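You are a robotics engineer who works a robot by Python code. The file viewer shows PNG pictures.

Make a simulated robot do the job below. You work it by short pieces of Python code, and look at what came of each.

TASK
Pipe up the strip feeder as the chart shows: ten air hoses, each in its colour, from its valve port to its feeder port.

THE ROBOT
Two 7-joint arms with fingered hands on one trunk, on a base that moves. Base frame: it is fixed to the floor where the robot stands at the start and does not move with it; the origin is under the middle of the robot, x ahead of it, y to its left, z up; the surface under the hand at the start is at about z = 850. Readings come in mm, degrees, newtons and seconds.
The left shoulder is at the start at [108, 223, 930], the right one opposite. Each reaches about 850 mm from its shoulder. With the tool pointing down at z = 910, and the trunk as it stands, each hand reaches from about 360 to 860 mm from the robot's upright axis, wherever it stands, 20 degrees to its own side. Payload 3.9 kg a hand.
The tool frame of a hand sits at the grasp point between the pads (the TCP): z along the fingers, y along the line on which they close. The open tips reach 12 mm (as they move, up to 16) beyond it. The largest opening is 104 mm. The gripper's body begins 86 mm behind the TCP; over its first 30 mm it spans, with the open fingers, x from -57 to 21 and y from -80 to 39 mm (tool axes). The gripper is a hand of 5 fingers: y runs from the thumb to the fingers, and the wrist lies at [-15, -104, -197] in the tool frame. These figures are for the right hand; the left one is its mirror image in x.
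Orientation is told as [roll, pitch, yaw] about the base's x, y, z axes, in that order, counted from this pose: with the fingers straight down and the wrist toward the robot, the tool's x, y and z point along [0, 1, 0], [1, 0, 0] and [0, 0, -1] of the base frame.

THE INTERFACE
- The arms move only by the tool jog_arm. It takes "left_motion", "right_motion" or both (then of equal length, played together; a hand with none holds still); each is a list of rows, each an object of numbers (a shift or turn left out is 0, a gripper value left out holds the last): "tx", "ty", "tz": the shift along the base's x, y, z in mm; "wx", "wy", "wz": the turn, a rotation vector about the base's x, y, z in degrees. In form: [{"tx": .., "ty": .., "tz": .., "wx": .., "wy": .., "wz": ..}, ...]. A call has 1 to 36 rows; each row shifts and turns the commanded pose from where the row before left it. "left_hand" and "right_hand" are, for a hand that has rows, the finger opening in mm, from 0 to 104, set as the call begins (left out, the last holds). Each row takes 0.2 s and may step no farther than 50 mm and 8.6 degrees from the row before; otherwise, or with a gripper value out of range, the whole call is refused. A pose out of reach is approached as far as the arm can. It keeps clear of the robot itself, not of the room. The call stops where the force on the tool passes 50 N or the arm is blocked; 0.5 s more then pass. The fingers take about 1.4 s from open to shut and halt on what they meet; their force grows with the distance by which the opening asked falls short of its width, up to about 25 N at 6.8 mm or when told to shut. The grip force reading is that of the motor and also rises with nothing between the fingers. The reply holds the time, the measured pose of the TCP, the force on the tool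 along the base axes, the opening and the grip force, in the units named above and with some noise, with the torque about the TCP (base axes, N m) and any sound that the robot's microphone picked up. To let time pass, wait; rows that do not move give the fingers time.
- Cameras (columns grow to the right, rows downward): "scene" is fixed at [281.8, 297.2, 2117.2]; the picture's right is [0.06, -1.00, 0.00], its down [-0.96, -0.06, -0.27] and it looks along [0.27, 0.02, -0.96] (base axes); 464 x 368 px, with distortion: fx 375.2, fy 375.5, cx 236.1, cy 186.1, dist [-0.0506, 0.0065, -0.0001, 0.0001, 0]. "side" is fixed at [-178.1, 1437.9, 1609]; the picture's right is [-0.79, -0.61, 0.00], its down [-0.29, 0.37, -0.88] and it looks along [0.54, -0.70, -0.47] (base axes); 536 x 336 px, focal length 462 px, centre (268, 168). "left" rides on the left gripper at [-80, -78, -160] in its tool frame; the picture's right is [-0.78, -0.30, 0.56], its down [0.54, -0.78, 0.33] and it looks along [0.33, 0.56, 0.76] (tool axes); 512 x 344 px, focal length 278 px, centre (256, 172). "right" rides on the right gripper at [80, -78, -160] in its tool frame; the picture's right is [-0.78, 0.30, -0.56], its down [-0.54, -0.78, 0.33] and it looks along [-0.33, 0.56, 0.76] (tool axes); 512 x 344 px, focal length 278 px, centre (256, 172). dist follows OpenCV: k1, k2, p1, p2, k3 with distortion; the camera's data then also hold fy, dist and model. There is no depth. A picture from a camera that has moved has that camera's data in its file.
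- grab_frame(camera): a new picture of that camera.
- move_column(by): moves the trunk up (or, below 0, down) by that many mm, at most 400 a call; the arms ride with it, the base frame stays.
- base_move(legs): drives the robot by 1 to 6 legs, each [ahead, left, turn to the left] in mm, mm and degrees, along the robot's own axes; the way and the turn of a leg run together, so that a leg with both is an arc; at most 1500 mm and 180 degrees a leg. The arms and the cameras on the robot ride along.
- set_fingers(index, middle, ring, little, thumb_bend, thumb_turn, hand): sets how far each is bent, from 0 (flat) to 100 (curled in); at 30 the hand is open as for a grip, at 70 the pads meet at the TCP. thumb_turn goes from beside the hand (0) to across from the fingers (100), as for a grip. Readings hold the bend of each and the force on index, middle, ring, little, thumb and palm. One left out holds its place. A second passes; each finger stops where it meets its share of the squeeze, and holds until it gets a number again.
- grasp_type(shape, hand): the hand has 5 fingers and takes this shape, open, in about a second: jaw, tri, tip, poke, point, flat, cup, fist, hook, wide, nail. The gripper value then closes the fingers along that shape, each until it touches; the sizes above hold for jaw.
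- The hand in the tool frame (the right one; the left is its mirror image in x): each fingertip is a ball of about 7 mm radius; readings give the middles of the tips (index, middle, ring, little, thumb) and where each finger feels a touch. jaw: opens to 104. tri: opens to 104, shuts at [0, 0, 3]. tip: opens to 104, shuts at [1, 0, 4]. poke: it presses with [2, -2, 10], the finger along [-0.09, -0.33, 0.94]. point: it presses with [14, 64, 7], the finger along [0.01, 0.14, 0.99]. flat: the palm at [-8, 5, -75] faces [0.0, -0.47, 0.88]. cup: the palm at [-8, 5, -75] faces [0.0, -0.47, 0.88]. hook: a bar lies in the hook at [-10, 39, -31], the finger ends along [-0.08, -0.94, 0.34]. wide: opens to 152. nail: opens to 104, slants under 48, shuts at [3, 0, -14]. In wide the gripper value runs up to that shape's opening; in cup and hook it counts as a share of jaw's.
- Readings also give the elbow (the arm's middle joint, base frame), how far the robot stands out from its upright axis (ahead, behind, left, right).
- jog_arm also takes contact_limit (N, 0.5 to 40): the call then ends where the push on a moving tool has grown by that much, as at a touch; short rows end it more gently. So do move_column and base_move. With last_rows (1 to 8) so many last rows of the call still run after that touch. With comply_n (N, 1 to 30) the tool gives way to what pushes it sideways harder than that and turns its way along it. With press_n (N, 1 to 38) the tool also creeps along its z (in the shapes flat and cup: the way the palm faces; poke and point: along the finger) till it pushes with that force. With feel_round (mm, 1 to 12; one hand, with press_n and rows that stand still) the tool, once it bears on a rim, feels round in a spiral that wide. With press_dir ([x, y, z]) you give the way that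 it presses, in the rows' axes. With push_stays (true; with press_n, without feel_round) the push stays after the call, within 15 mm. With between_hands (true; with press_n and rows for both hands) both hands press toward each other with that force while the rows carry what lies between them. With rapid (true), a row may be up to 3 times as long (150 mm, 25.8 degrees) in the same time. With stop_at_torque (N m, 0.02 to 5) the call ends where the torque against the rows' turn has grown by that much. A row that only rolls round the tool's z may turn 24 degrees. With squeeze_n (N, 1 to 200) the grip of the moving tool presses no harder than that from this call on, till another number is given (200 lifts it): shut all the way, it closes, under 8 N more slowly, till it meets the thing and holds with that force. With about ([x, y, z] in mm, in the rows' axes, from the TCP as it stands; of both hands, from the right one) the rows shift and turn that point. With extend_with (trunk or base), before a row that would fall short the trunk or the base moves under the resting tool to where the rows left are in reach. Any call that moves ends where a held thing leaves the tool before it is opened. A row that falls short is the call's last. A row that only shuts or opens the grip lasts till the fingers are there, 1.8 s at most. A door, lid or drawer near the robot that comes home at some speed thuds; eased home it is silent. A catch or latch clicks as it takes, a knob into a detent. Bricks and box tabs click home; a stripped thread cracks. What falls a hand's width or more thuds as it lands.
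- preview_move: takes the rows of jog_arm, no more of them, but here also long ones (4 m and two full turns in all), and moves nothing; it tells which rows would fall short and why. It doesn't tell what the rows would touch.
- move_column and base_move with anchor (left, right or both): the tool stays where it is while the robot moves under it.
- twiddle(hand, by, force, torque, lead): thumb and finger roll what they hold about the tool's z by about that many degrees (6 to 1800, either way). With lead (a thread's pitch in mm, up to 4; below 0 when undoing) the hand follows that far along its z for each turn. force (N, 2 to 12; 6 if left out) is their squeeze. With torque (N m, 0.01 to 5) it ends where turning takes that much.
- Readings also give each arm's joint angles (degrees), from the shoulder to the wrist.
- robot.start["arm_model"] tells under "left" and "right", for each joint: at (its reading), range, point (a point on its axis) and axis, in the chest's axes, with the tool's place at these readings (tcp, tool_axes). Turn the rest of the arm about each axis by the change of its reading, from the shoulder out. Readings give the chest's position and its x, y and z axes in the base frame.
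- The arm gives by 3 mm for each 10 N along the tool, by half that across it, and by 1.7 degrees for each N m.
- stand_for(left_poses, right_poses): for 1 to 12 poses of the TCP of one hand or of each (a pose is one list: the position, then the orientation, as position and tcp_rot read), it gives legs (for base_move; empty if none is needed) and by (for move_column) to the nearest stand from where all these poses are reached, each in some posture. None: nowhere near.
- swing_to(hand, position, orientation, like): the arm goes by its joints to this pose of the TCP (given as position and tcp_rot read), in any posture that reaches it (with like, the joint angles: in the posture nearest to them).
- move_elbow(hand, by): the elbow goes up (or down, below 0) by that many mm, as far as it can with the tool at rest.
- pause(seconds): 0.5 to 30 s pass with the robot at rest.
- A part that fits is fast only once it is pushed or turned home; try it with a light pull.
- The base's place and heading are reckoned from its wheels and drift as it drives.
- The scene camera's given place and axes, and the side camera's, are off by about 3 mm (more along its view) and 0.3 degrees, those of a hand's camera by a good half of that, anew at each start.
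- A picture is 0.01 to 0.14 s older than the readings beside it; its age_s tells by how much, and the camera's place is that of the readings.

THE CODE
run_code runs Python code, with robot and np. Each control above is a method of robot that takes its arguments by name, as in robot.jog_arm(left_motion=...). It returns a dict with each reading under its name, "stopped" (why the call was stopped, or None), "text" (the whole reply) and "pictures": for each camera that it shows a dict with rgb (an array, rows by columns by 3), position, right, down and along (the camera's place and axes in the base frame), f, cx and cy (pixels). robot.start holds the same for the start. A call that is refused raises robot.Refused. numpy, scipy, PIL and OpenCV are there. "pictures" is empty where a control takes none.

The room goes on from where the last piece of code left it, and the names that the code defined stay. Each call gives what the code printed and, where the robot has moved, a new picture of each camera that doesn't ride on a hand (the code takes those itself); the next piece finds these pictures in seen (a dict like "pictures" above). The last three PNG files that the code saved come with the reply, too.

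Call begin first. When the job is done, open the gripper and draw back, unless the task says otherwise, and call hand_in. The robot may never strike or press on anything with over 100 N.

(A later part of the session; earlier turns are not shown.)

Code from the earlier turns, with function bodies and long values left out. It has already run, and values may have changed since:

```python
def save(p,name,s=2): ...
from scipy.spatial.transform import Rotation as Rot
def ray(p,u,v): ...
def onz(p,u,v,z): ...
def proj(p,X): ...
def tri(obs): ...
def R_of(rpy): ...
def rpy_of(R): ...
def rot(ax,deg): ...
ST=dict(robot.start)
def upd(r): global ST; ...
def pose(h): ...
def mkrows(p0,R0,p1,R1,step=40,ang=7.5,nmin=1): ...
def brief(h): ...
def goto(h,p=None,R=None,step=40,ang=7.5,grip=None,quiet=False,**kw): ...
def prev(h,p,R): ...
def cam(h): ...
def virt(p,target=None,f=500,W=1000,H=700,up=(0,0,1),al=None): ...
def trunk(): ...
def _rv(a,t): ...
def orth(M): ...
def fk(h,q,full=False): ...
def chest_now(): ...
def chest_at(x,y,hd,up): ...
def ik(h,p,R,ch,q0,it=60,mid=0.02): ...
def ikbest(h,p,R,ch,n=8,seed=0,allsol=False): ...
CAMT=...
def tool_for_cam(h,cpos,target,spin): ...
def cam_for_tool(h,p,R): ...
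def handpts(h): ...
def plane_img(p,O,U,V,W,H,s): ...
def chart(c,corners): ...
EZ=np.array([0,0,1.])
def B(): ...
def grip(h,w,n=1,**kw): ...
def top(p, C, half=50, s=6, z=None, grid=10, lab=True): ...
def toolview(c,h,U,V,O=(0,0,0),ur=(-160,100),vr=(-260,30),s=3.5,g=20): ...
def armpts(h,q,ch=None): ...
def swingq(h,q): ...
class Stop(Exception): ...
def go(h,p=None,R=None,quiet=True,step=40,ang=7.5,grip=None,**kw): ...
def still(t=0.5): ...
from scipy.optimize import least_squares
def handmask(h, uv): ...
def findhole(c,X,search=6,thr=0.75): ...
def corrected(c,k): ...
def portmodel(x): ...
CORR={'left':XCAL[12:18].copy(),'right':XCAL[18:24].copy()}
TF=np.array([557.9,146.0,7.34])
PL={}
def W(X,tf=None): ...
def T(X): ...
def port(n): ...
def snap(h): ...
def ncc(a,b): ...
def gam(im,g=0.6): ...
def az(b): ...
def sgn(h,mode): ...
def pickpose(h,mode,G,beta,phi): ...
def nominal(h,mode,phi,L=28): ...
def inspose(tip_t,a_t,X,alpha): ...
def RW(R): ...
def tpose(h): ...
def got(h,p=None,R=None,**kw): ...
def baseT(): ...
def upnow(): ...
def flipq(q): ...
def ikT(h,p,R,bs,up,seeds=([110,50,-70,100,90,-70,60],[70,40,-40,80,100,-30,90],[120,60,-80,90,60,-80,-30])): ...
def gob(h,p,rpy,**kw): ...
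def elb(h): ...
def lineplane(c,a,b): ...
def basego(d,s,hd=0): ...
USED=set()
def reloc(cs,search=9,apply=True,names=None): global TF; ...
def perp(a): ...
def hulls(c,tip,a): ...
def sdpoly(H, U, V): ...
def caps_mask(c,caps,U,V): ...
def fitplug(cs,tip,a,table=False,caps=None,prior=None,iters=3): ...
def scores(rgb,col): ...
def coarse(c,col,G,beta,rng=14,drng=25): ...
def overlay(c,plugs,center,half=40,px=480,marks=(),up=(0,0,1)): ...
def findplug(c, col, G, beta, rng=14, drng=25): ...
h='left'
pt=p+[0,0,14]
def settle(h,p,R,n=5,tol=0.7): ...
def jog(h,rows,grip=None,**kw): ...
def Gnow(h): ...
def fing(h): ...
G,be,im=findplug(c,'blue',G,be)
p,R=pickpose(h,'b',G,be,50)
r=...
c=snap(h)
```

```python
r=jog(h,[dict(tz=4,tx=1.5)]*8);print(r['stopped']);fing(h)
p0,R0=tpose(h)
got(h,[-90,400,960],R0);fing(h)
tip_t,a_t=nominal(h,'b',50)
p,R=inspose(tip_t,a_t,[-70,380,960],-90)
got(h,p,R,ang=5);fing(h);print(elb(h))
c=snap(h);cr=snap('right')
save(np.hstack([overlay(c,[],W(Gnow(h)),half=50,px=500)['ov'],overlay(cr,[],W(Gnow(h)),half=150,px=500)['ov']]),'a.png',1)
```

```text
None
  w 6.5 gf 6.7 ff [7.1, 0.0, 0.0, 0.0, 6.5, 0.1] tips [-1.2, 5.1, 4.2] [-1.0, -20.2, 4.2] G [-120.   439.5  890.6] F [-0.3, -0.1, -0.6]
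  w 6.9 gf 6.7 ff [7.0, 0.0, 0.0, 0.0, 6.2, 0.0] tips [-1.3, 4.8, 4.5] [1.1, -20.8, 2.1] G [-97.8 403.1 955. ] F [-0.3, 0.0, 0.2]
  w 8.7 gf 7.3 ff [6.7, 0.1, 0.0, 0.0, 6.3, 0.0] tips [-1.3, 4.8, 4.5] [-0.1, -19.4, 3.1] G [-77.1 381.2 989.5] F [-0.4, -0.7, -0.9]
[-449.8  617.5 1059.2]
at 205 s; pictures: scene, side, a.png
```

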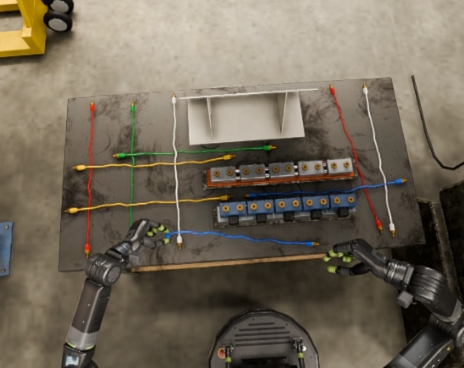

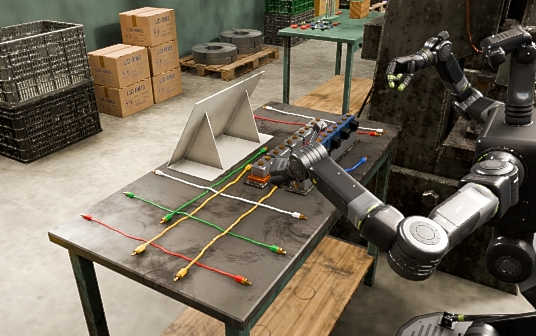

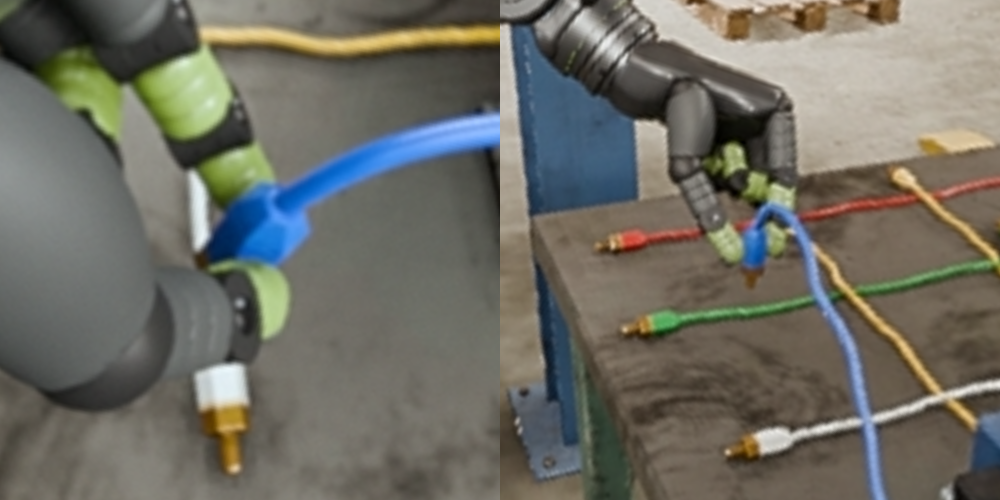

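```python
def tool_look(h,cpos,target,spin,px=None):
    px=px or ((170,130) if h=='right' else (342,130))
    a=np.array(target,float)-cpos;a/=np.linalg.norm(a)
    r=np.cross(a,[0,0,1.]);r/=np.linalg.norm(r);Rv=np.stack([r,np.cross(a,r),a],1)@rot('z',spin)
    dv=np.array([(px[0]-256)/278,(px[1]-172)/278,1]);dv/=np.linalg.norm(dv)
    ax=np.cross(dv,[0,0,1.]);Ro=rot(ax,np.degrees(np.arcsin(np.linalg.norm(ax))))
    Rt=Rv@Ro@CAMT[h]['R'].T
    return np.array(cpos,float)-Rt@CAMT[h]['p'],Rt
def spheres(h,opened=0):
    s=1 if h=='left' else -1
    L=[(0,15+opened,4,8),(0,24+opened,-10,9),(0,33+opened/2,-35,9),(0,33,-58,10),(-3,30,-82,13),(0,-15-opened,3,8),(0,-22-opened,-16,9),(-3,-26-opened/2,-45,12),(-5,-27,-70,16),(-5,-35,-100,20),
       (10,30,-35,9),(10,6,-37,9),(26,28,-39,9),(25,4,-42,9),(41,24,-52,9),(38,4,-52,9),(16,30,-82,13),(44,22,-88,13),(5,-5,-102,20),(35,-5,-102,20),(15,-40,-122,30),(15,-65,-148,40),(15,-104,-197,55),(-84,-86,-170,27),(-40,-72,-158,14)]
    L=np.array(L,float);L[:,0]*=s;return L
def boxd(X,lo,hi): 
    d=np.maximum(np.maximum(np.array(lo)-X,X-np.array(hi)),0);return np.linalg.norm(d,axis=-1)
OBST={'table':([-145,-468,800],[500,777,851]),'valve':([-22,-232,851],[22,232,971]),'sol':([-52,-195,915],[-20,195,960]),'vplate':([-42,-255,851],[42,255,858]),
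      'feeder':([112,-245,851],[158,245,917]),'fbase':([100,-275,851],[170,275,878]),'cbase':([268,-105,851],[470,325,858])}
def envd(X):
    D={n:boxd(X,*b) for n,b in OBST.items()}
    # chart with its gussets, as a wedge
    n=np.array([-0.975,0,0.22]);dd=np.maximum.reduce([(X-[283,0,858])@n,X[:,2]-1116,-100-X[:,1],X[:,1]-322]);D['chart']=np.maximum(dd,np.maximum.reduce([312-X[:,0],X[:,2]-1116,-100-X[:,1],X[:,1]-322])*0-1e9)
    D['chart']=np.minimum(D['chart'],boxd(X,[312,-100,1040],[470,322,1116]))
    for n in USED: D['plug'+n]=boxd(X,PL[n]+[-7,-7,0],PL[n]+[7,7,36])
    return D
def clear(h,p,R,opened=0,skip=0,ign=()):
    Sx=spheres(h,opened);X=p+Sx[:,:3]@R.T;D=envd(X);best=(1e9,)
    for n,d in D.items():
        if n in ign: continue
        d=d-Sx[:,3]
        if skip: d[[0,1,5,6]]=1e9
        if d.min()<best[0]: best=(round(float(d.min()),1),n,int(d.argmin()))
    return best
def other(h): return 'left' if h=='right' else 'right'
def armspheres(h):
    p,R=tpose(h);Sx=spheres(h);X=p+Sx[:,:3]@R.T;e=elb(h)
    return np.vstack([np.c_[X,Sx[:,3]],[np.r_[X[22]+(e-X[22])*t,52] for t in np.linspace(0.15,1,7)]])
def handgap(h,p,R):
    Sx=spheres(h);X=p+Sx[:,:3]@R.T;O=armspheres(other(h))
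    return float((np.linalg.norm(X[:,None]-O[None,:,:3],axis=-1)-Sx[:,3,None]-O[None,:,3]).min())
def pathclear(h,p,R,n=10):
    p0,R0=tpose(h);w=Rot.from_matrix(R@R0.T).as_rotvec();out=[]
    for t in np.linspace(0,1,n+1)[1:]:
        pp=p0+(p-p0)*t;RR=Rot.from_rotvec(w*t).as_matrix()@R0;out.append((clear(h,pp,RR),handgap(h,pp,RR)))
    return min(o[0] for o in out),round(min(o[1] for o in out))
def reach(h,p,R):
    p0,R0=pose(h);return robot.preview_move(**{h+'_motion':mkrows(p0,R0,W(p),RW(R),45,8)[:36]})['text'].startswith('every row')
def look(h,cpos,target,minclear=25,px=None,spins=range(-180,180,15),shoot=True):
    p0,R0=tpose(h);C=[]
    for sp in spins:
        p,R=tool_look(h,np.array(cpos,float),target,sp,px);ang=np.degrees(Rot.from_matrix(R@R0.T).magnitude())
        if ang<130:
            cl,gap=pathclear(h,p,R)
            if cl[0]>=min(minclear,clear(h,p0,R0)[0]) and clear(h,p,R)[0]>=minclear and gap>20: C.append((ang,sp,p,R,cl,gap))
    C.sort(key=lambda a:a[0])
    for ang,sp,p,R,cl,gap in C[:7]:
        if reach(h,p,R):
            got(h,p,R);print('look',h,'spin',sp,'tcp',p,cl,gap,'elbow',elb(h))
            if shoot: still();return snap(h)
            return
    raise Stop('no look pose %d'%len(C))
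g=Gnow('left')
cr1=look('right',g+[-150,-170,50],g)
cl1=snap('left')
save(overlay(cr1,[],W(g),half=70,px=700)['ov'],'a.png',1)
```

```text
look right spin 30 tcp [-114.   319.2  922.9] (36.2, 'sol', 17) 73 elbow [-333.  -122.7  835.5]
at 209 s; pictures: scene, side, a.png
```

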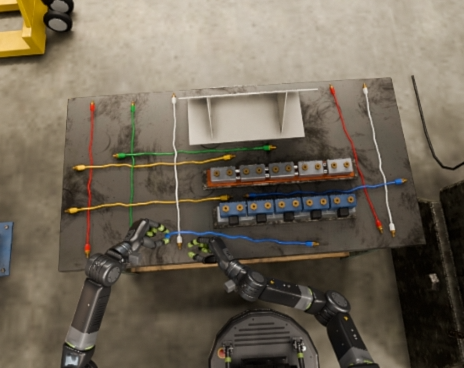

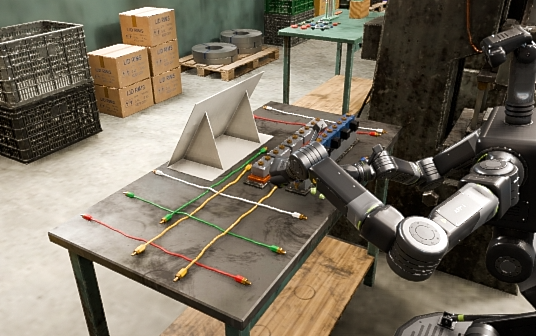

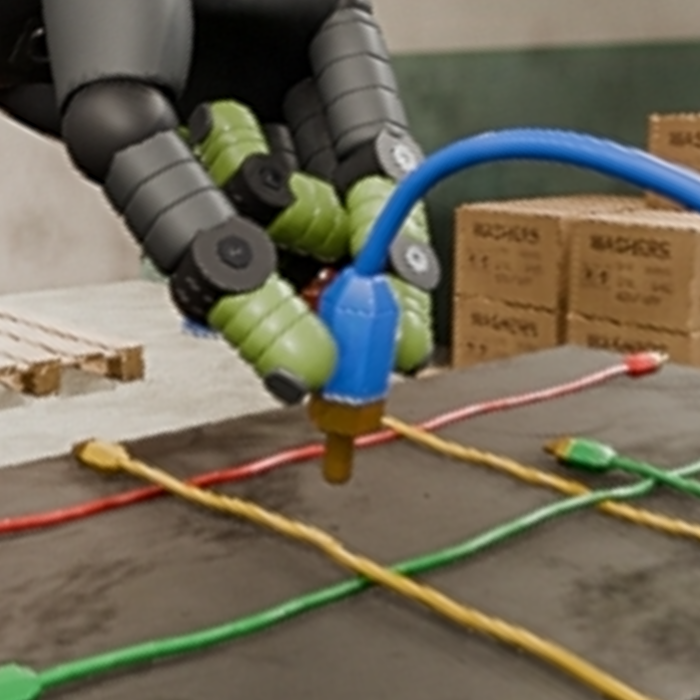

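```python
def fingercaps(h,c):
    p,R=pose(h);f=np.array(ST[h+'_fingertips']);g=p+R@((f[0]+f[4])/2);out=[]
    for tipc,dv in ((f[4],[0,-8,-19]),(f[0],[0,9,-14])):
        A=p+R@tipc
        if np.linalg.norm(A-c['position'])<np.linalg.norm(g-c['position'])+2: out.append((A,A+R@np.array(dv,float),7.5))
    return out
def inhand0(h,a_t,L=28):
    f=np.array(ST[h+'_fingertips']);return (f[0]+f[4])/2+L*a_t
pw,Rw=pose('left');t0=pw+Rw@inhand0('left',a_t);a0=Rw@a_t
cs=[cr1,cl1]
tip,a=fitplug(cs,t0,a0,caps=[fingercaps('left',c) for c in cs],iters=5)
print(T(t0),T(tip),np.round(rot('z',-TF[2])@a,3).tolist())
save(np.hstack([overlay(c,[(tip,a)],tip-22*a,half=40,px=450)['ov'] for c in (cr1,cl1,cr)]),'a.png',1)
```

```text
[-77.6 381.8 961.6] [-77.9 384.8 961.9] [-0.054, 0.147, -0.988]
at 209 s; pictures: a.png
```

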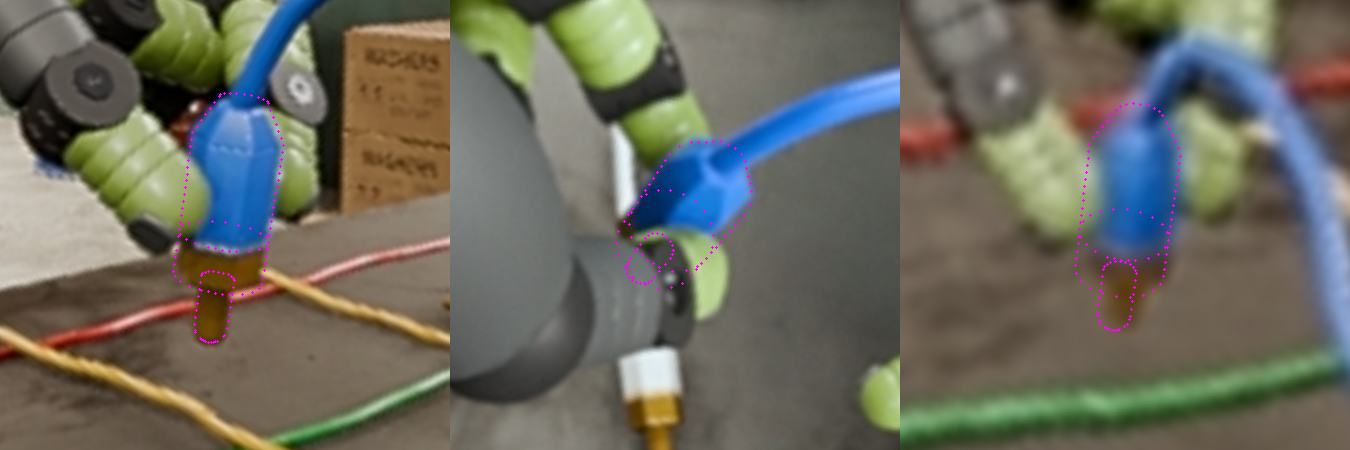

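```python
def measure(h,cs,tip,a,show=True,name='a.png',iters=4,marks=()):
    tip,a=fitplug(cs,tip,a,caps=[fingercaps(h,c) for c in cs],iters=iters)
    p,R=pose(h);tt=R.T@(tip-p);at=R.T@a;f=np.array(ST[h+'_fingertips']);g=(f[0]+f[4])/2;L=(tt-g)@at
    print('tip',T(tip),'axis',np.round(rot('z',-TF[2])@a,3).tolist(),'| tool tip',tt,'a',np.round(at,3).tolist(),'L %.1f off'%L,tt-L*at-g)
    if show: save(np.hstack([overlay(c,[(tip,a)],tip-18*a,half=40,px=420,marks=marks)['ov'] for c in cs]),name,1)
    return tip,a,tt,at
still(3);fing('left');tip,a,tt,at=measure('left',[snap('right'),snap('left')],tip,a,False)
jog('left',[{}]*4,grip=0,squeeze_n=22);fing('left');tip,a,tt,at=measure('left',[snap('right'),snap('left')],tip,a,False)
still(3);fing('left');tip,a,tt,at=measure('left',[snap('right'),snap('left')],tip,a)
```

```text
w 8.7 gf 7.2 ff [6.6, 0.1, 0.1, 0.0, 6.3, 0.0] tips [-1.3, 4.8, 4.5] [-0.1, -19.4, 3.1] G [-77.6 381.7 989.7] F [0.3, -0.1, -0.7]
tip [-77.9 384.8 961.9] axis [-0.053, 0.148, -0.988] | tool tip [19.5 -7.6 23.2] a [0.746, -0.052, 0.664] L 28.0 off [-0.6  1.2  0.8]
  w 7.5 gf 9.6 ff [8.9, 0.1, 0.0, 0.1, 8.1, 0.0] tips [-0.9, 4.7, 4.4] [-0.1, -19.4, 3.1] G [-77.6 381.9 989.7] F [-0.6, -0.5, 0.1]
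tip [-78.2 385.2 961.4] axis [-0.061, 0.163, -0.985] | tool tip [20.1 -7.9 23.4] a [0.756, -0.059, 0.652] L 28.4 off [-0.8  1.2  1.1]
  w 7.5 gf 9.9 ff [8.9, 0.0, 0.0, 0.0, 8.1, 0.1] tips [-0.9, 4.7, 4.4] [-0.1, -19.4, 3.1] G [-77.6 381.9 989.6] F [0.5, 0.6, -0.2]
tip [-78.2 385.2 961.4] axis [-0.061, 0.163, -0.985] | tool tip [20.1 -7.9 23.4] a [0.756, -0.061, 0.652] L 28.4 off [-0.8  1.2  1.1]
at 216 s; pictures: scene, side, a.png
```

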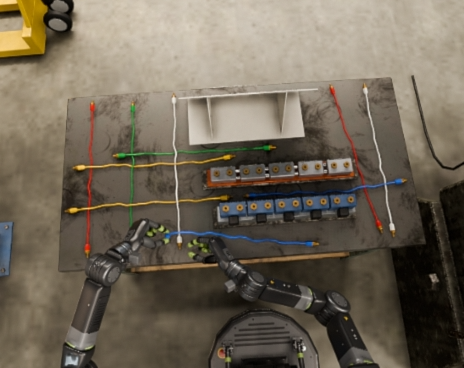

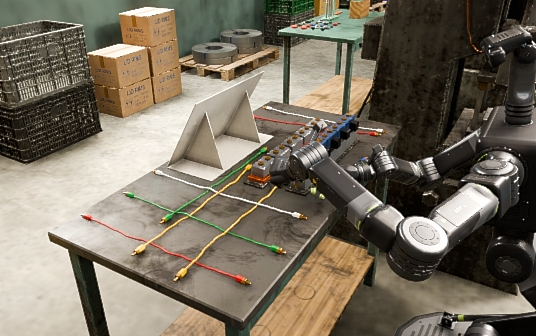

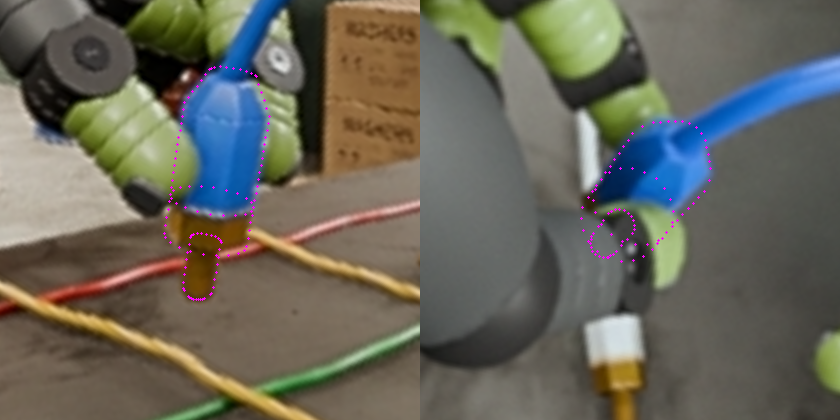

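```python
OBST['guard']=([-530,-660,600],[-430,-575,1400]);OBST['press']=([-760,-1300,0],[250,-690,2200])
def chestT():
    c,Rc=chest_now();return T(c),rot('z',-TF[2])@Rc
def linkclear(h,q,ch=None):
    X,Rt,sh,el,wr=armpts(h,q,ch or chestT())
    Pn=np.array([el+(wr-el)*t for t in np.linspace(0,0.9,8)]+[el+(sh-el)*t for t in (0.25,0.5)]);rr=np.array([68,58,52,50,50,48,48,48,58,55])
    best=(1e9,)
    for n,d in envd(Pn).items():
        d=d-rr
        if d.min()<best[0]: best=(round(float(d.min())),n,int(d.argmin()))
    return best
def track(h,p,R,n=8):
    p0,R0=tpose(h);w=Rot.from_matrix(R@R0.T).as_rotvec();q=np.array(ST[h+'_joint angles']);ch=chestT();out=[]
    for t in np.linspace(0,1,n+1)[1:]:
        q,e,m=ik(h,p0+(p-p0)*t,Rot.from_rotvec(w*t).as_matrix()@R0,ch,q,it=15,mid=0);out.append(linkclear(h,q,ch))
    return min(out),q
def status():
    for h in ('left','right'):
        p,R=tpose(h);print(h,p,'elbow',elb(h),'hand',clear(h,p,R),'links',linkclear(h,ST[h+'_joint angles']),'q',np.round(ST[h+'_joint angles']).astype(int))
def mv(h,p=None,R=None,mc=8,ml=20,**kw):
    p0,R0=tpose(h);p=p0 if p is None else np.array(p,float);R=R0 if R is None else R
    cl,gap=pathclear(h,p,R);lk,q=track(h,p,R)
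    if cl[0]<min(mc,clear(h,p0,R0)[0]-0.5) or gap<min(15,handgap(h,p0,R0)-1) or lk[0]<min(ml,linkclear(h,ST[h+'_joint angles'])[0]-1): raise Stop('clearance %s %s %s'%(cl,gap,lk))
    r=got(h,p,R,**kw);lk=linkclear(h,ST[h+'_joint angles'])
    if lk[0]<25: print('links close',h,lk)
    return r
def elbow(h,by):
    r=upd(robot.move_elbow(hand=h,by=by));print('elbow',h,elb(h),r['stopped'])
status()
elbow('right',120)
mv('right',[-170,150,1080]);mv('right',[-150,-80,1180],R_of([30,-10,20]));status()
```

```text
left [-70.3 384.7 992.2] elbow [-450.7  617.2 1060.9] hand (130.1, 'table', 0) links (235, 'table', 6) q [ 84  77 -62 100 106 -55  34]
right [-114.4  317.8  922.7] elbow [-333.8 -123.2  834. ] hand (36.8, 'sol', 17) links (94, 'table', 6) q [ 50  -1 -60 100   2 -46  98]
elbow right [-257.3 -166.7  948.4] None
right t 220.5 p [419.4, 41.2, 1181.0] rpy [30.3, -9.8, 27.5] F [0.7, -0.5, 0.0] w 11.6 gf 0.1 q [121.9, 60.5, -74.0, 104.6, 112.6, -66.8, 39.1] stop None
   err 4.2 mm 0.4 deg
left [-69.4 384.2 992.2] elbow [-456.3  616.6 1068.2] hand (130.1, 'table', 0) links (237, 'table', 7) q [ 83  77 -63  99 106 -54  33]
right [-151.3  -83.9 1181. ] elbow [-406.3 -418.5 1156. ] hand (228.2, 'sol', 0) links (87, 'guard', 0) q [122  60 -74 105 113 -67  39]
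at 221 s; pictures: scene, side
```

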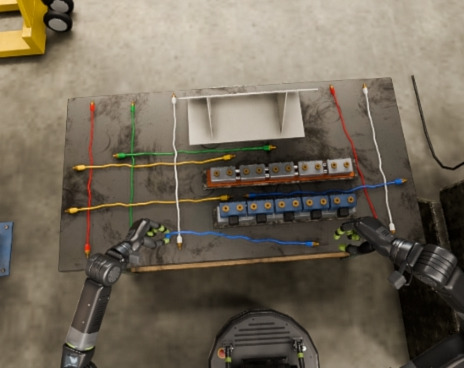

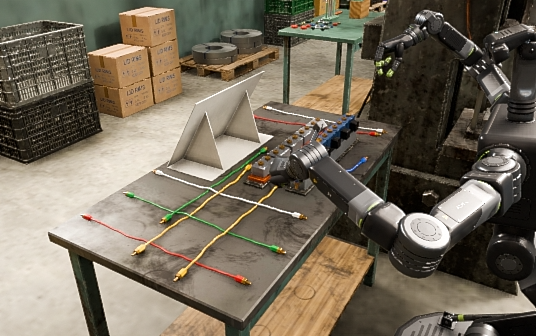

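```python
h='left'
mv(h,[-90,300,1080]);mv(h,[-100,200,1120])
basego(-490,70,0)
p,R=inspose(tt,at,PL['E']+[0,0,100],-85);mv(h,p,R);fing(h);status()
```

```text
base [-485.3   69.1   -1. ] up 121.0
  w 6.6 gf 9.8 ff [9.7, 0.0, 0.0, 0.0, 9.8, 0.0] tips [-2.9, 3.8, 4.1] [1.7, -18.7, 3.4] G [ 135.5  -22.8 1047.9] F [0.3, -0.2, -1.2]
left [ 142.7  -19.4 1050.3] elbow [-119.9  388.7 1066.8] hand (122.4, 'feeder', 5) links (98, 'valve', 4) q [ 95  21 -70  86  60 -52  87]
right [ -33.6  -95.3 1180.4] elbow [-287.9 -431.3 1156. ] hand (197.8, 'valve', 5) links (131, 'guard', 0) q [122  60 -73 105 112 -67  39]
at 229 s; pictures: scene, side
```

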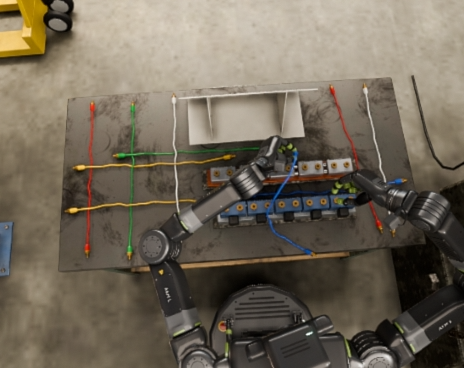

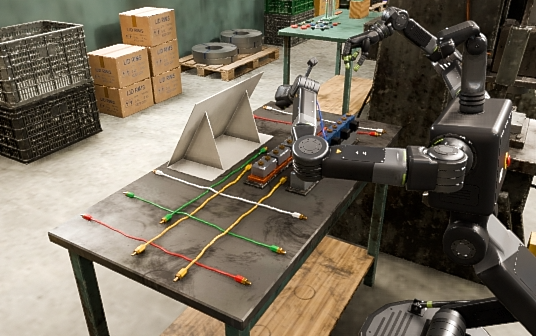

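```python
def look(h,cpos,target,minclear=25,px=None,spins=range(-180,180,15),shoot=True,mingap=25):
    p0,R0=tpose(h);C=[]
    for sp in spins:
        p,R=tool_look(h,np.array(cpos,float),target,sp,px);ang=np.degrees(Rot.from_matrix(R@R0.T).magnitude())
        if ang<130:
            cl,gap=pathclear(h,p,R)
            if cl[0]>=min(minclear,clear(h,p0,R0)[0]) and clear(h,p,R)[0]>=minclear and gap>min(mingap,handgap(h,p0,R0)-1): C.append((ang,sp,p,R,cl,gap))
    C.sort(key=lambda a:a[0])
    for ang,sp,p,R,cl,gap in C[:8]:
        if track(h,p,R)[0][0]>30 and reach(h,p,R):
            got(h,p,R);print('look',h,'spin',sp,'tcp',p,cl,gap,'elbow',elb(h),linkclear(h,ST[h+'_joint angles']))
            if shoot: still();return snap(h)
            return
    raise Stop('no look pose %d'%len(C))
cr=look('right',PL['E']+[-60,-250,170],PL['E']+[0,0,20],minclear=45)
cl=snap('left');reloc([cr,cl])
save(np.hstack([cr['rgb'],cl['rgb']]),'a.png',1.5)
```

```text
right t 232.2 p [761.9, 26.0, 988.5] rpy [-9.7, -25.6, 94.0] F [0.3, 0.1, 0.1] w 11.6 gf 0.1 q [96.6, 25.9, -63.3, 27.1, 127.8, -86.4, -86.3] stop None
   err 4.4 mm 0.2 deg
look right spin -45 tcp [ 188.6 -145.8  990.9] (63.6, 'feeder', 5) 78 elbow [-144.  -286.8 1078.6] (88, 'valve', 2)
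reloc B D E F G H C D F shift [0.64, 1.17, 0.01] max err 2.1 med 1.4
at 233 s; pictures: scene, side, a.png
```

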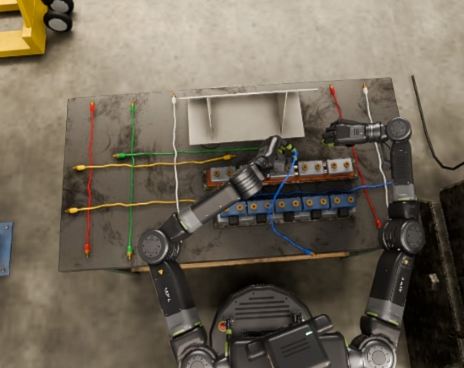

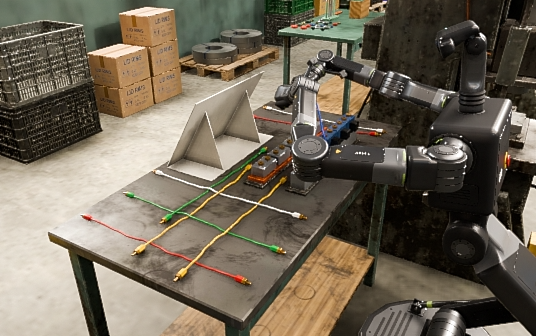

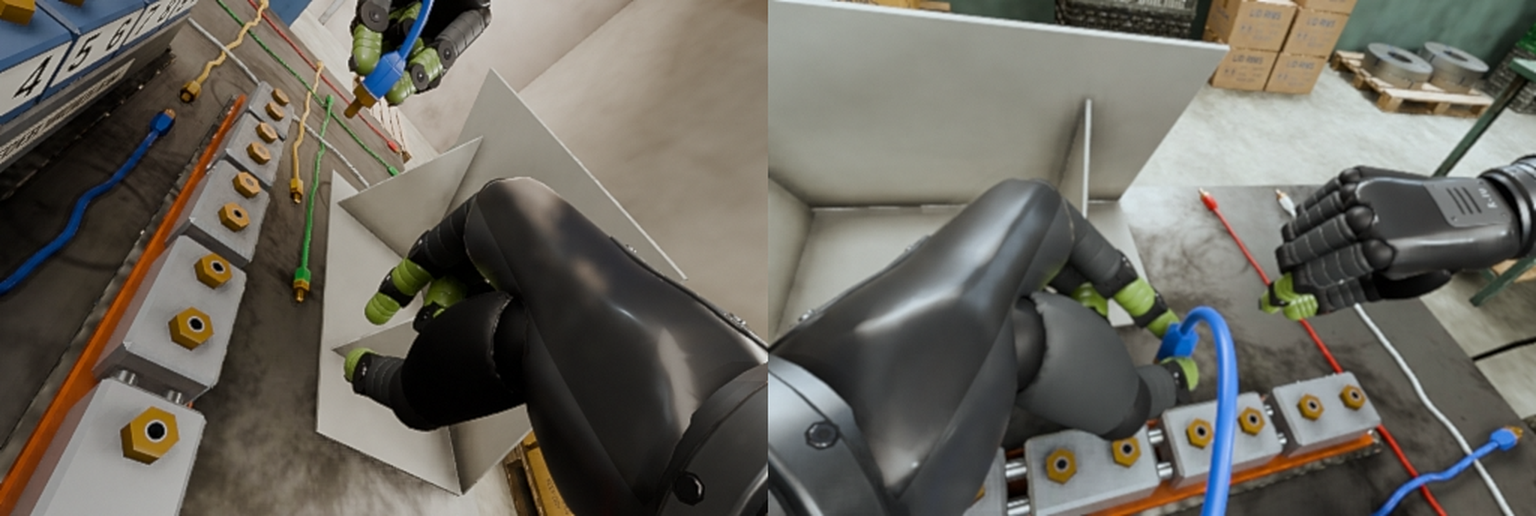

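```python
def anchor(c,near=None,verbose=True):
    k=CORR[c['h']].copy();cc=c
    for it in range(2):
        OB=[]
        for n in PL:
            if n in USED: continue
            f=findhole(cc,port(n),5 if it==0 else 2.5,0.78)
            if f: OB.append((n,f[1]))
        if not OB: 
            if verbose: print('  anchor',c['h'],'none')
            return c
        def res(x):
            c2=corrected(c,CORR[c['h']]+x);return np.r_[np.concatenate([(proj(c2,port(n))[0]-uv)/0.25 for n,uv in OB]),x/[1.5,1.5,1.5,.2,.2,.2]]
        x=least_squares(res,np.zeros(6),loss='soft_l1').x;cc=corrected(c,CORR[c['h']]+x)
    if verbose: print('  anchor',c['h'],''.join(o[0]+' ' for o in OB),np.round(x,2).tolist(),'rms %.2f'%(np.sqrt(np.mean(res(x)[:-6]**2))*.25))
    return cc
HOLD={}
def measure2(h,n=None,show=True,iters=4,extra=()):
    p,R=pose(h);tt,at=HOLD[h];cs=[anchor(snap(other(h))),anchor(snap(h))]+list(extra)
    f=np.array(ST[h+'_fingertips']);g=p+R@((f[0]+f[4])/2)
    def prior(t,an):
        v=t-g;return (v-(v@an)*an)/3
    tip,a=fitplug(cs,p+R@tt,R@at,caps=[fingercaps(h,c) for c in cs],iters=iters,prior=prior)
    tt=R.T@(tip-p);at=R.T@a;HOLD[h]=(tt,at);g=(f[0]+f[4])/2;L=(tt-g)@at;aT=rot('z',-TF[2])@a
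    print('tip',T(tip)-(PL[n] if n else 0),'tilt d %.1f s %.1f'%(np.degrees(aT[0]),np.degrees(aT[1])),'| phi %.1f L %.1f off'%(np.degrees(np.arcsin(at[2])),L),tt-L*at-g,'gf',ST[h+'_gripper_force'])
    if show: save(np.hstack([overlay(c,[(tip,a)],tip-12*a,half=42,px=420,marks=[port(n)] if n else [])['ov'] for c in cs]),'a.png',1)
    return T(tip),aT
HOLD['left']=(tt,at)
t_,a_=measure2('left','E',show=False)
p,R=inspose(*HOLD['left'],PL['E']+[0,0,15],-85);print(clear('left',p-[0,0,27],R,skip=1));mv('left',p,R,step=20);still()
t_,a_=measure2('left','E');status()
```

```text
anchor right B C D E F G H  [0.26, 0.04, -0.68, 0.08, 0.02, 0.02] rms 0.07
  anchor left C D F  [0.17, -0.68, 0.63, 0.09, -0.0, -0.02] rms 0.02
tip [  2.   -4.3 103.3] tilt d 2.8 s -4.8 | phi 45.5 L 26.6 off [-1.3  0.4  1.3] gf 10.0
(16.3, 'feeder', 14)
  anchor right B C D E  [0.35, -0.22, -0.69, 0.04, 0.01, 0.01] rms 0.04
  anchor left C  [0.11, 0.09, -0.06, -0.01, 0.01, 0.0] rms 0.00
tip [-2.2 -0.1 15.2] tilt d -0.9 s 0.7 | phi 44.7 L 27.8 off [-1.2  0.6  1.2] gf 9.7
left [139.7 -16.8 961.8] elbow [-122.7  385.2 1033. ] hand (34.1, 'feeder', 0) links (47, 'valve', 4) q [ 89  21 -74  87  53 -53  92]
right [ 186.1 -143.9  988.2] elbow [-144.  -286.7 1075.7] hand (60.0, 'feeder', 5) links (88, 'valve', 2) q [ 96  26 -63  27 128 -86 -86]
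at 235 s; pictures: scene, side, a.png
```

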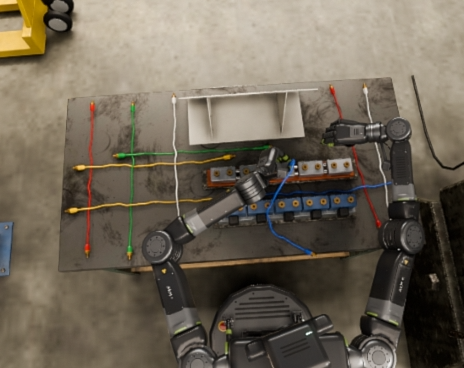

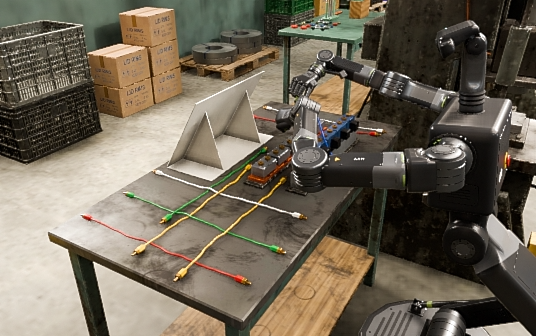

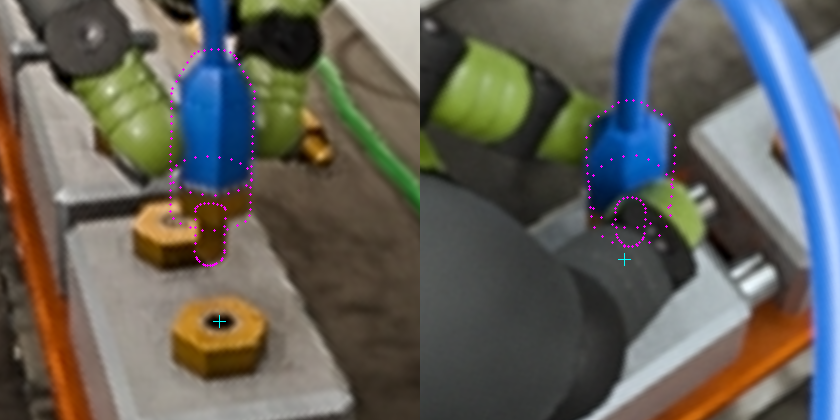

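```python
def tipT(h):
    p,R=tpose(h);return p+R@HOLD[h][0]
def shift(h,d,n=1,**kw):
    d=rot('z',TF[2])@np.array(d,float)/n
    return jog(h,[dict(tx=d[0],ty=d[1],tz=d[2])]*n,**kw)
def center(h,n,z,tol=0.5,tries=6):
    for i in range(tries):
        e=tipT(h)-PL[n]-[0,0,z]
        if np.linalg.norm(e[:2])<tol and abs(e[2])<2: break
        if abs(e[2])<1.5: e[2]=0
        shift(h,-e*(1 if np.linalg.norm(e)>3 else 0.8))
    print('  centred',tipT(h)-PL[n],i)
center('left','E',4);measure2('left','E',show=False);center('left','E',4)
r=shift('left',[0,0,-18],18,contact_limit=4);print(r['stopped'],tipT('left')-PL['E']);fing('left');print(r['text'][-200:])
measure2('left','E')
```

```text
centred [-0.4 -1.5  4.5] 5
  anchor right B  [-0.04, 0.04, -0.04, -0.0, -0.0, -0.0] rms 0.00
  anchor left C  [0.65, 0.15, -0.29, -0.02, 0.06, -0.0] rms 0.01
tip [ 0.7 -0.4  4.4] tilt d -0.2 s 0.3 | phi 45.2 L 27.5 off [-0.7  1.3  0.7] gf 10.2
  centred [-0.5 -0.2  3.3] 5
stopped in row 10 (left hand): the force on the tool changed by as much as was asked; the commanded pose now lies on the row's line, as far along as the tool got [-0.3  1.1  0.2]
  w 5.6 gf 17.0 ff [17.2, 0.0, 0.0, 0.0, 17.0, 0.0] tips [-1.6, 4.0, 4.2] [-0.6, -18.0, 3.0] G [133.9 -20.5 945. ] F [-0.4, 0.5, 1.7]
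44, 0.0008], [0.1376, 0.0138, 0.9904]]
stopped in row 10 (left hand): the force on the tool changed by as much as was asked; the commanded pose now lies on the row's line, as far along as the tool got
  anchor right B C  [0.13, -0.1, -0.36, 0.01, 0.02, 0.02] rms 0.02
  anchor left C  [-0.2, -0.87, 0.24, 0.06, -0.02, -0.02] rms 0.01
tip [0.2 0.1 0.3] tilt d 1.6 s 1.8 | phi 43.8 L 27.5 off [-1.5  0.5  1.6] gf 17.0
at 244 s; pictures: scene, side, a.png
```

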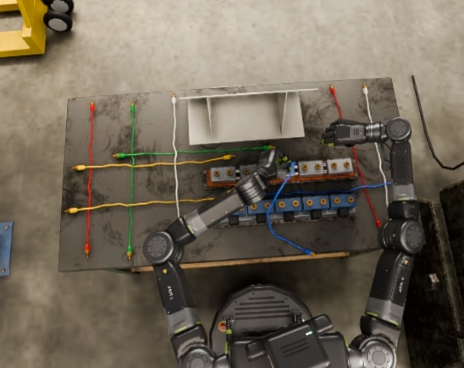

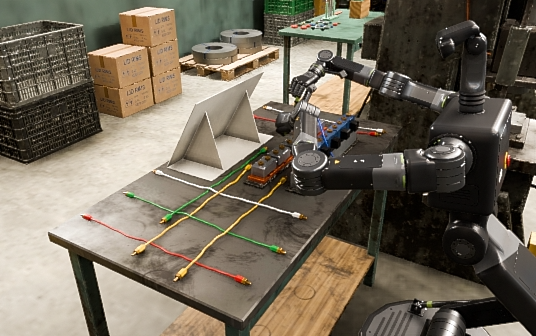

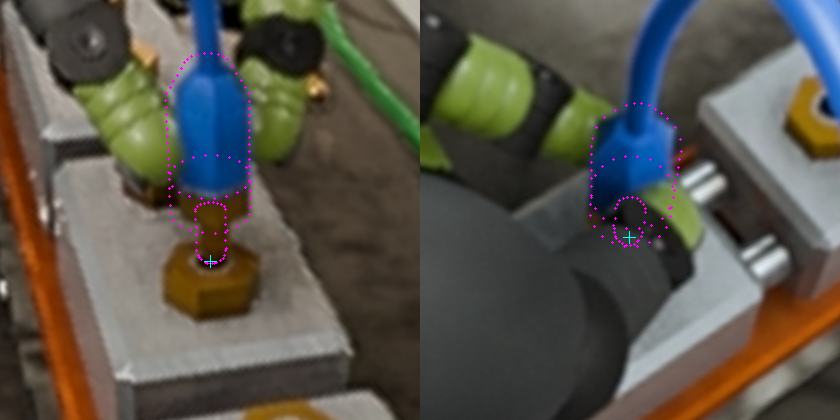

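```python
def extra(r):
    keep=[l for l in r['text'].split('\n') if not l.startswith(('left_','right_','clock','trunk','robot x','stands','chest'))]
    print('  >>',' | '.join(keep))
r=jog('left',[{}]*8,press_n=8,press_dir=[0,0,-1]);extra(r);print(tipT('left')-PL['E']);fing('left')
measure2('left','E')
```

```text
>> left joints allow a turn about the tool's z of: [30.0, -100.0]
[ 1.4 -1.2 -1.5]
  w 4.3 gf 22.2 ff [21.1, 0.0, 0.1, 0.0, 21.0, 0.0] tips [-1.6, 4.0, 4.2] [-1.7, -18.1, 3.3] G [135.  -22.3 943.5] F [0.1, -0.6, 7.7]
  anchor right B C  [0.22, -0.18, -0.46, 0.03, -0.0, 0.0] rms 0.03
  anchor left C  [-0.98, -0.12, 0.39, 0.01, -0.08, 0.01] rms 0.01
tip [-0.3 -0.3  0.1] tilt d -0.0 s 3.4 | phi 42.0 L 26.2 off [-1.1 -0.3  1.2] gf 22.2
at 246 s; pictures: scene, side, a.png
```

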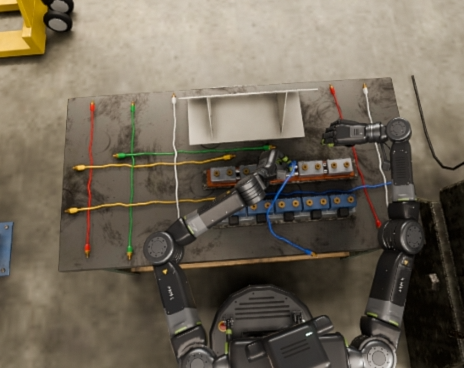

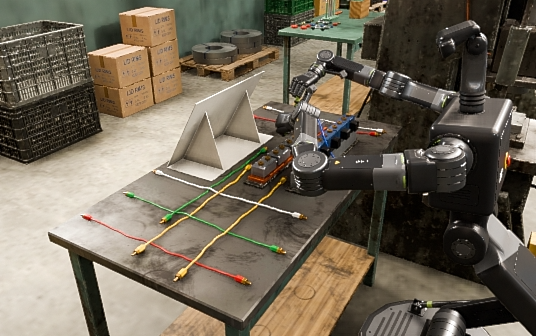

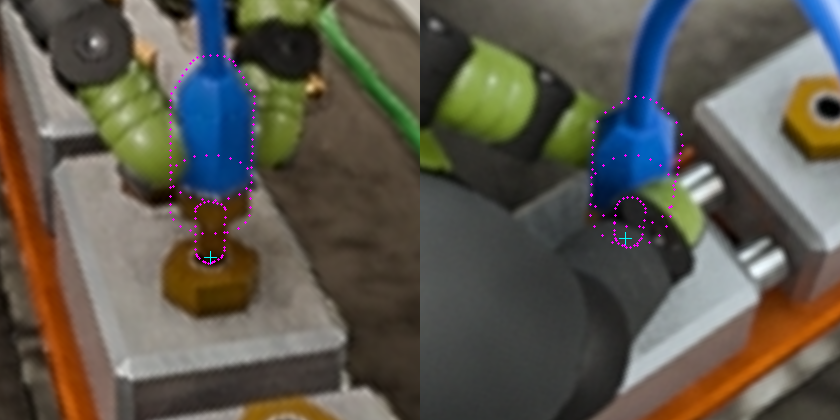

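```python
c=anchor(snap('right'))
v=overlay(c,[],port('E')+[0,0,3],half=16,px=500,marks=[port('E')])['ov']
vb=overlay(c,[],port('B'),half=16,px=500)['ov']
vp=overlay(cr1,[],W([-78,385,969]),half=16,px=500)['ov']
save(gam(np.hstack([v,vb,vp]),0.7),'a.png',1);fing('left')
```

```text
anchor right B C  [0.22, -0.18, -0.47, 0.03, -0.0, 0.0] rms 0.03
  w 4.3 gf 22.2 ff [21.1, 0.0, 0.1, 0.0, 21.0, 0.0] tips [-1.6, 4.0, 4.2] [-1.7, -18.1, 3.3] G [135.  -22.3 943.5] F [0.1, -0.6, 7.7]
at 246 s; pictures: a.png
```

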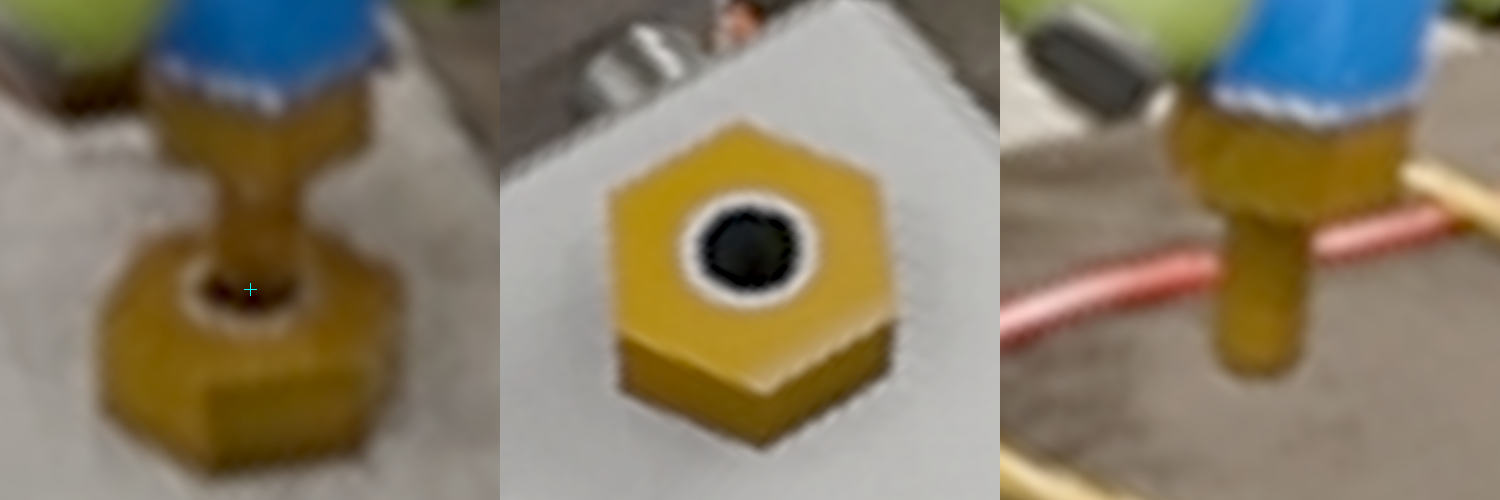

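```python
t0=tipT('left')
shift('left',[0,0,4],2);shift('left',[0,-0.5,0]);print(tipT('left')-t0)
r=shift('left',[0,0,-10],10,contact_limit=3);print(r['stopped'],tipT('left')-t0)
c=anchor(snap('right'));v1=overlay(c,[],port('E')+[0,0,6],half=22,px=450,marks=[port('E')])['ov']
r=jog('left',[{}]*4,press_n=12,press_dir=[0,0,-1],feel_round=3);extra(r);print(tipT('left')-t0);fing('left')
c=anchor(snap('right'));v2=overlay(c,[],port('E')+[0,0,6],half=22,px=450,marks=[port('E')])['ov']
save(gam(np.hstack([v1,v2]),0.7),'a.png',1)
```

```text
[ 0.  -0.4  0.4]
stopped in row 5 (left hand): the force on the tool changed by as much as was asked; the commanded pose now lies on the row's line, as far along as the tool got [-0.4 -1.   0.3]
  anchor right B  [0.0, 0.05, -0.02, -0.0, -0.0, -0.0] rms 0.00
  >> left joints allow a turn about the tool's z of: [30.0, -100.0] | the left tool went since the first touch: [-0.2, 0.1, -6.7] | stopped in row 4 (left hand): it sank and bears again, or is held from two sides; the commanded pose is now the measured one
[-0.1 -0.1 -5.5]
  w 3.9 gf 22.0 ff [21.4, 0.1, 0.0, 0.0, 21.7, 0.0] tips [-1.6, 4.0, 4.2] [-0.7, -18.3, 2.7] G [134.7 -21.6 937.9] F [-1.0, 1.7, 2.4]
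  anchor right B C  [0.14, -0.15, 0.67, 0.02, -0.01, -0.02] rms 0.03
at 254 s; pictures: scene, side, a.png
```

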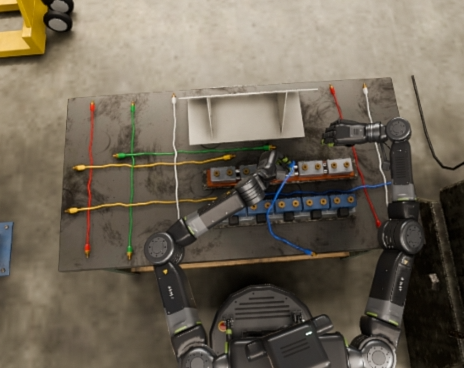

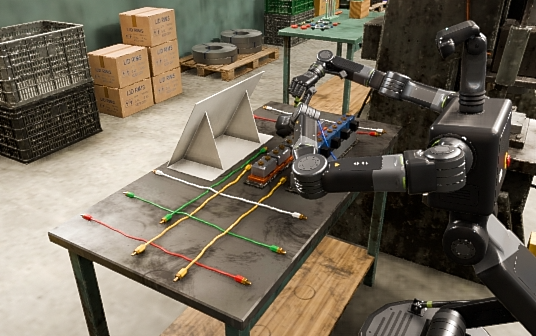

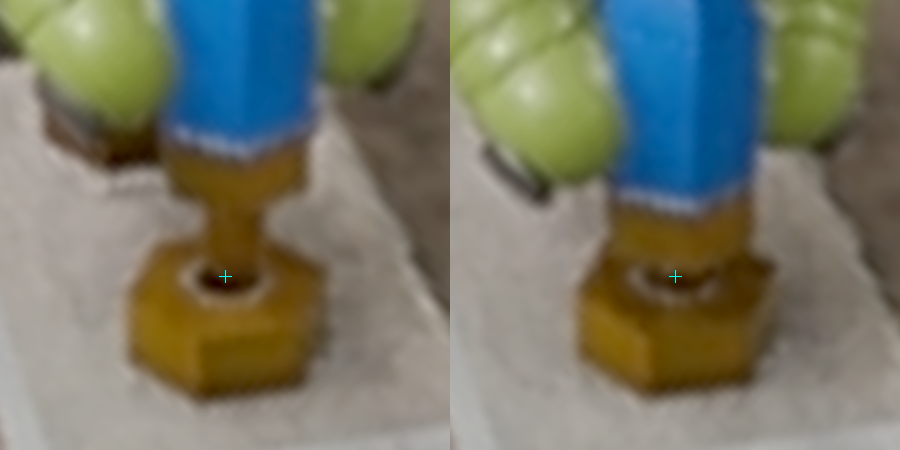

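```python
ims=[]
for f in (12,18):
    r=jog('left',[{}]*8,press_n=f,press_dir=[0,0,-1]);extra(r);print(f,tipT('left')-t0);fing('left')
    c=anchor(snap('right'),verbose=False);ims.append(overlay(c,[],port('E')+[0,0,6],half=22,px=450,marks=[port('E')])['ov'])
save(gam(np.hstack(ims),0.7),'a.png',1)
```

```text
>> left joints allow a turn about the tool's z of: [30.0, -100.0]
12 [-0.4 -0.7 -8. ]
  w 4.4 gf 21.8 ff [22.4, 0.1, 0.0, 0.0, 22.7, 0.0] tips [-1.6, 4.0, 4.2] [-1.9, -18.0, 3.8] G [134.4 -22.9 935.4] F [-0.2, 2.4, 10.9]
  >> left joints allow a turn about the tool's z of: [30.0, -100.0] | heard: snap
18 [ -0.6  -1.3 -13.1]
  w 4.5 gf 21.6 ff [22.1, 0.0, 0.1, 0.1, 22.8, 0.1] tips [-1.6, 4.0, 4.2] [-1.1, -17.7, 2.0] G [134.3 -22.4 930.7] F [-0.2, 2.6, 12.7]
at 258 s; pictures: scene, side, a.png
```

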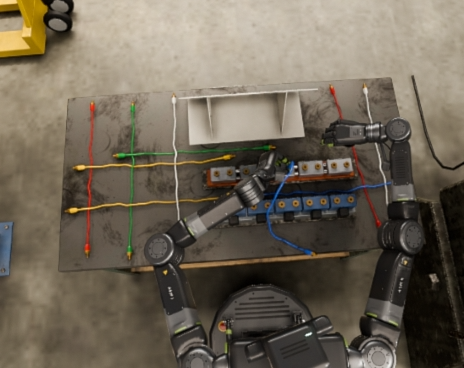

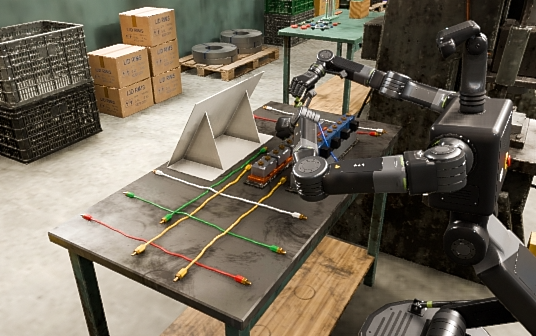

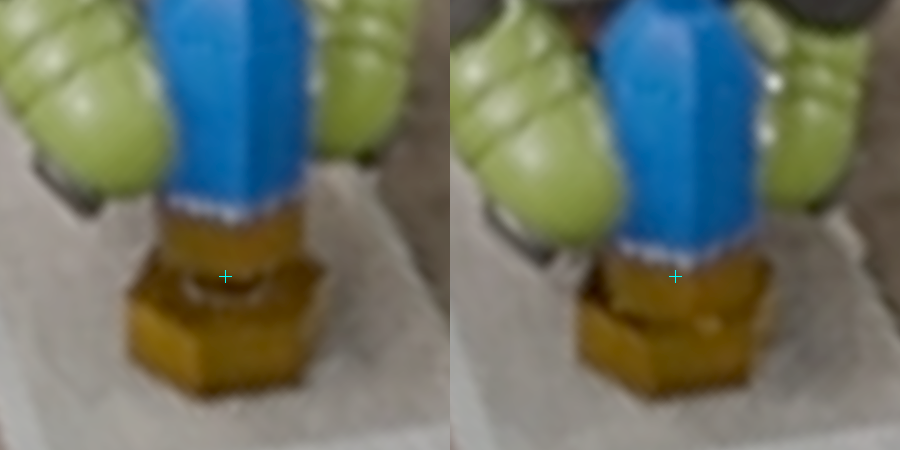

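```python
def pulltest(h):
    z0=Gnow(h)[2]
    for i in range(10):
        r=jog(h,[dict(tz=1.0 if ST[h+'_force'][2]<3 else 2.0)]+[{}]*2)
        F=ST[h+'_force'][2]
        if F<-3: break
    print('  pull F %.1f dz %.1f'%(F,Gnow(h)[2]-z0));extra2(r);return F<-3
def extra2(r):
    keep=[l for l in r['text'].split('\n') if not l.startswith(('left_','right_','clock','trunk','robot x','stands','chest','left joints','right joints'))]
    if keep: print('  >>',' | '.join(keep))
pulltest('left')
jog('left',[dict(tz=-1.5)]);grip('left',28,4);fing('left')
p,R=tpose('left');mv('left',p-R[:,2]*35,R,step=12,mc=0)
USED.add('E')
cs=[anchor(snap('right')),anchor(snap('left'))]
mv('left',tpose('left')[0]+[-10,50,40]);still();cs.append(anchor(snap('left')))
save(np.hstack([overlay(c,[(port('E')-[0,0,12],-EZ)],port('E')+[0,0,15],half=32,px=480)['ov'] for c in cs]),'a.png',1)
SEAT=cs
```

```text
pull F -5.2 dz 1.3
  w 28.2 gf 0.1 ff [0.1, 0.1, 0.0, 0.1, 0.0, 0.1] tips [-0.7, 20.3, 4.3] [-0.5, -22.2, 2.9] G [140.5 -22.9 932.1] F [0.1, 0.0, -0.1]
  anchor right B  [-0.49, 0.02, -0.27, -0.01, -0.03, 0.01] rms 0.01
  anchor left none
  anchor left A D  [-0.61, -0.03, 0.39, 0.01, -0.09, 0.02] rms 0.01
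at 269 s; pictures: scene, side, a.png
```

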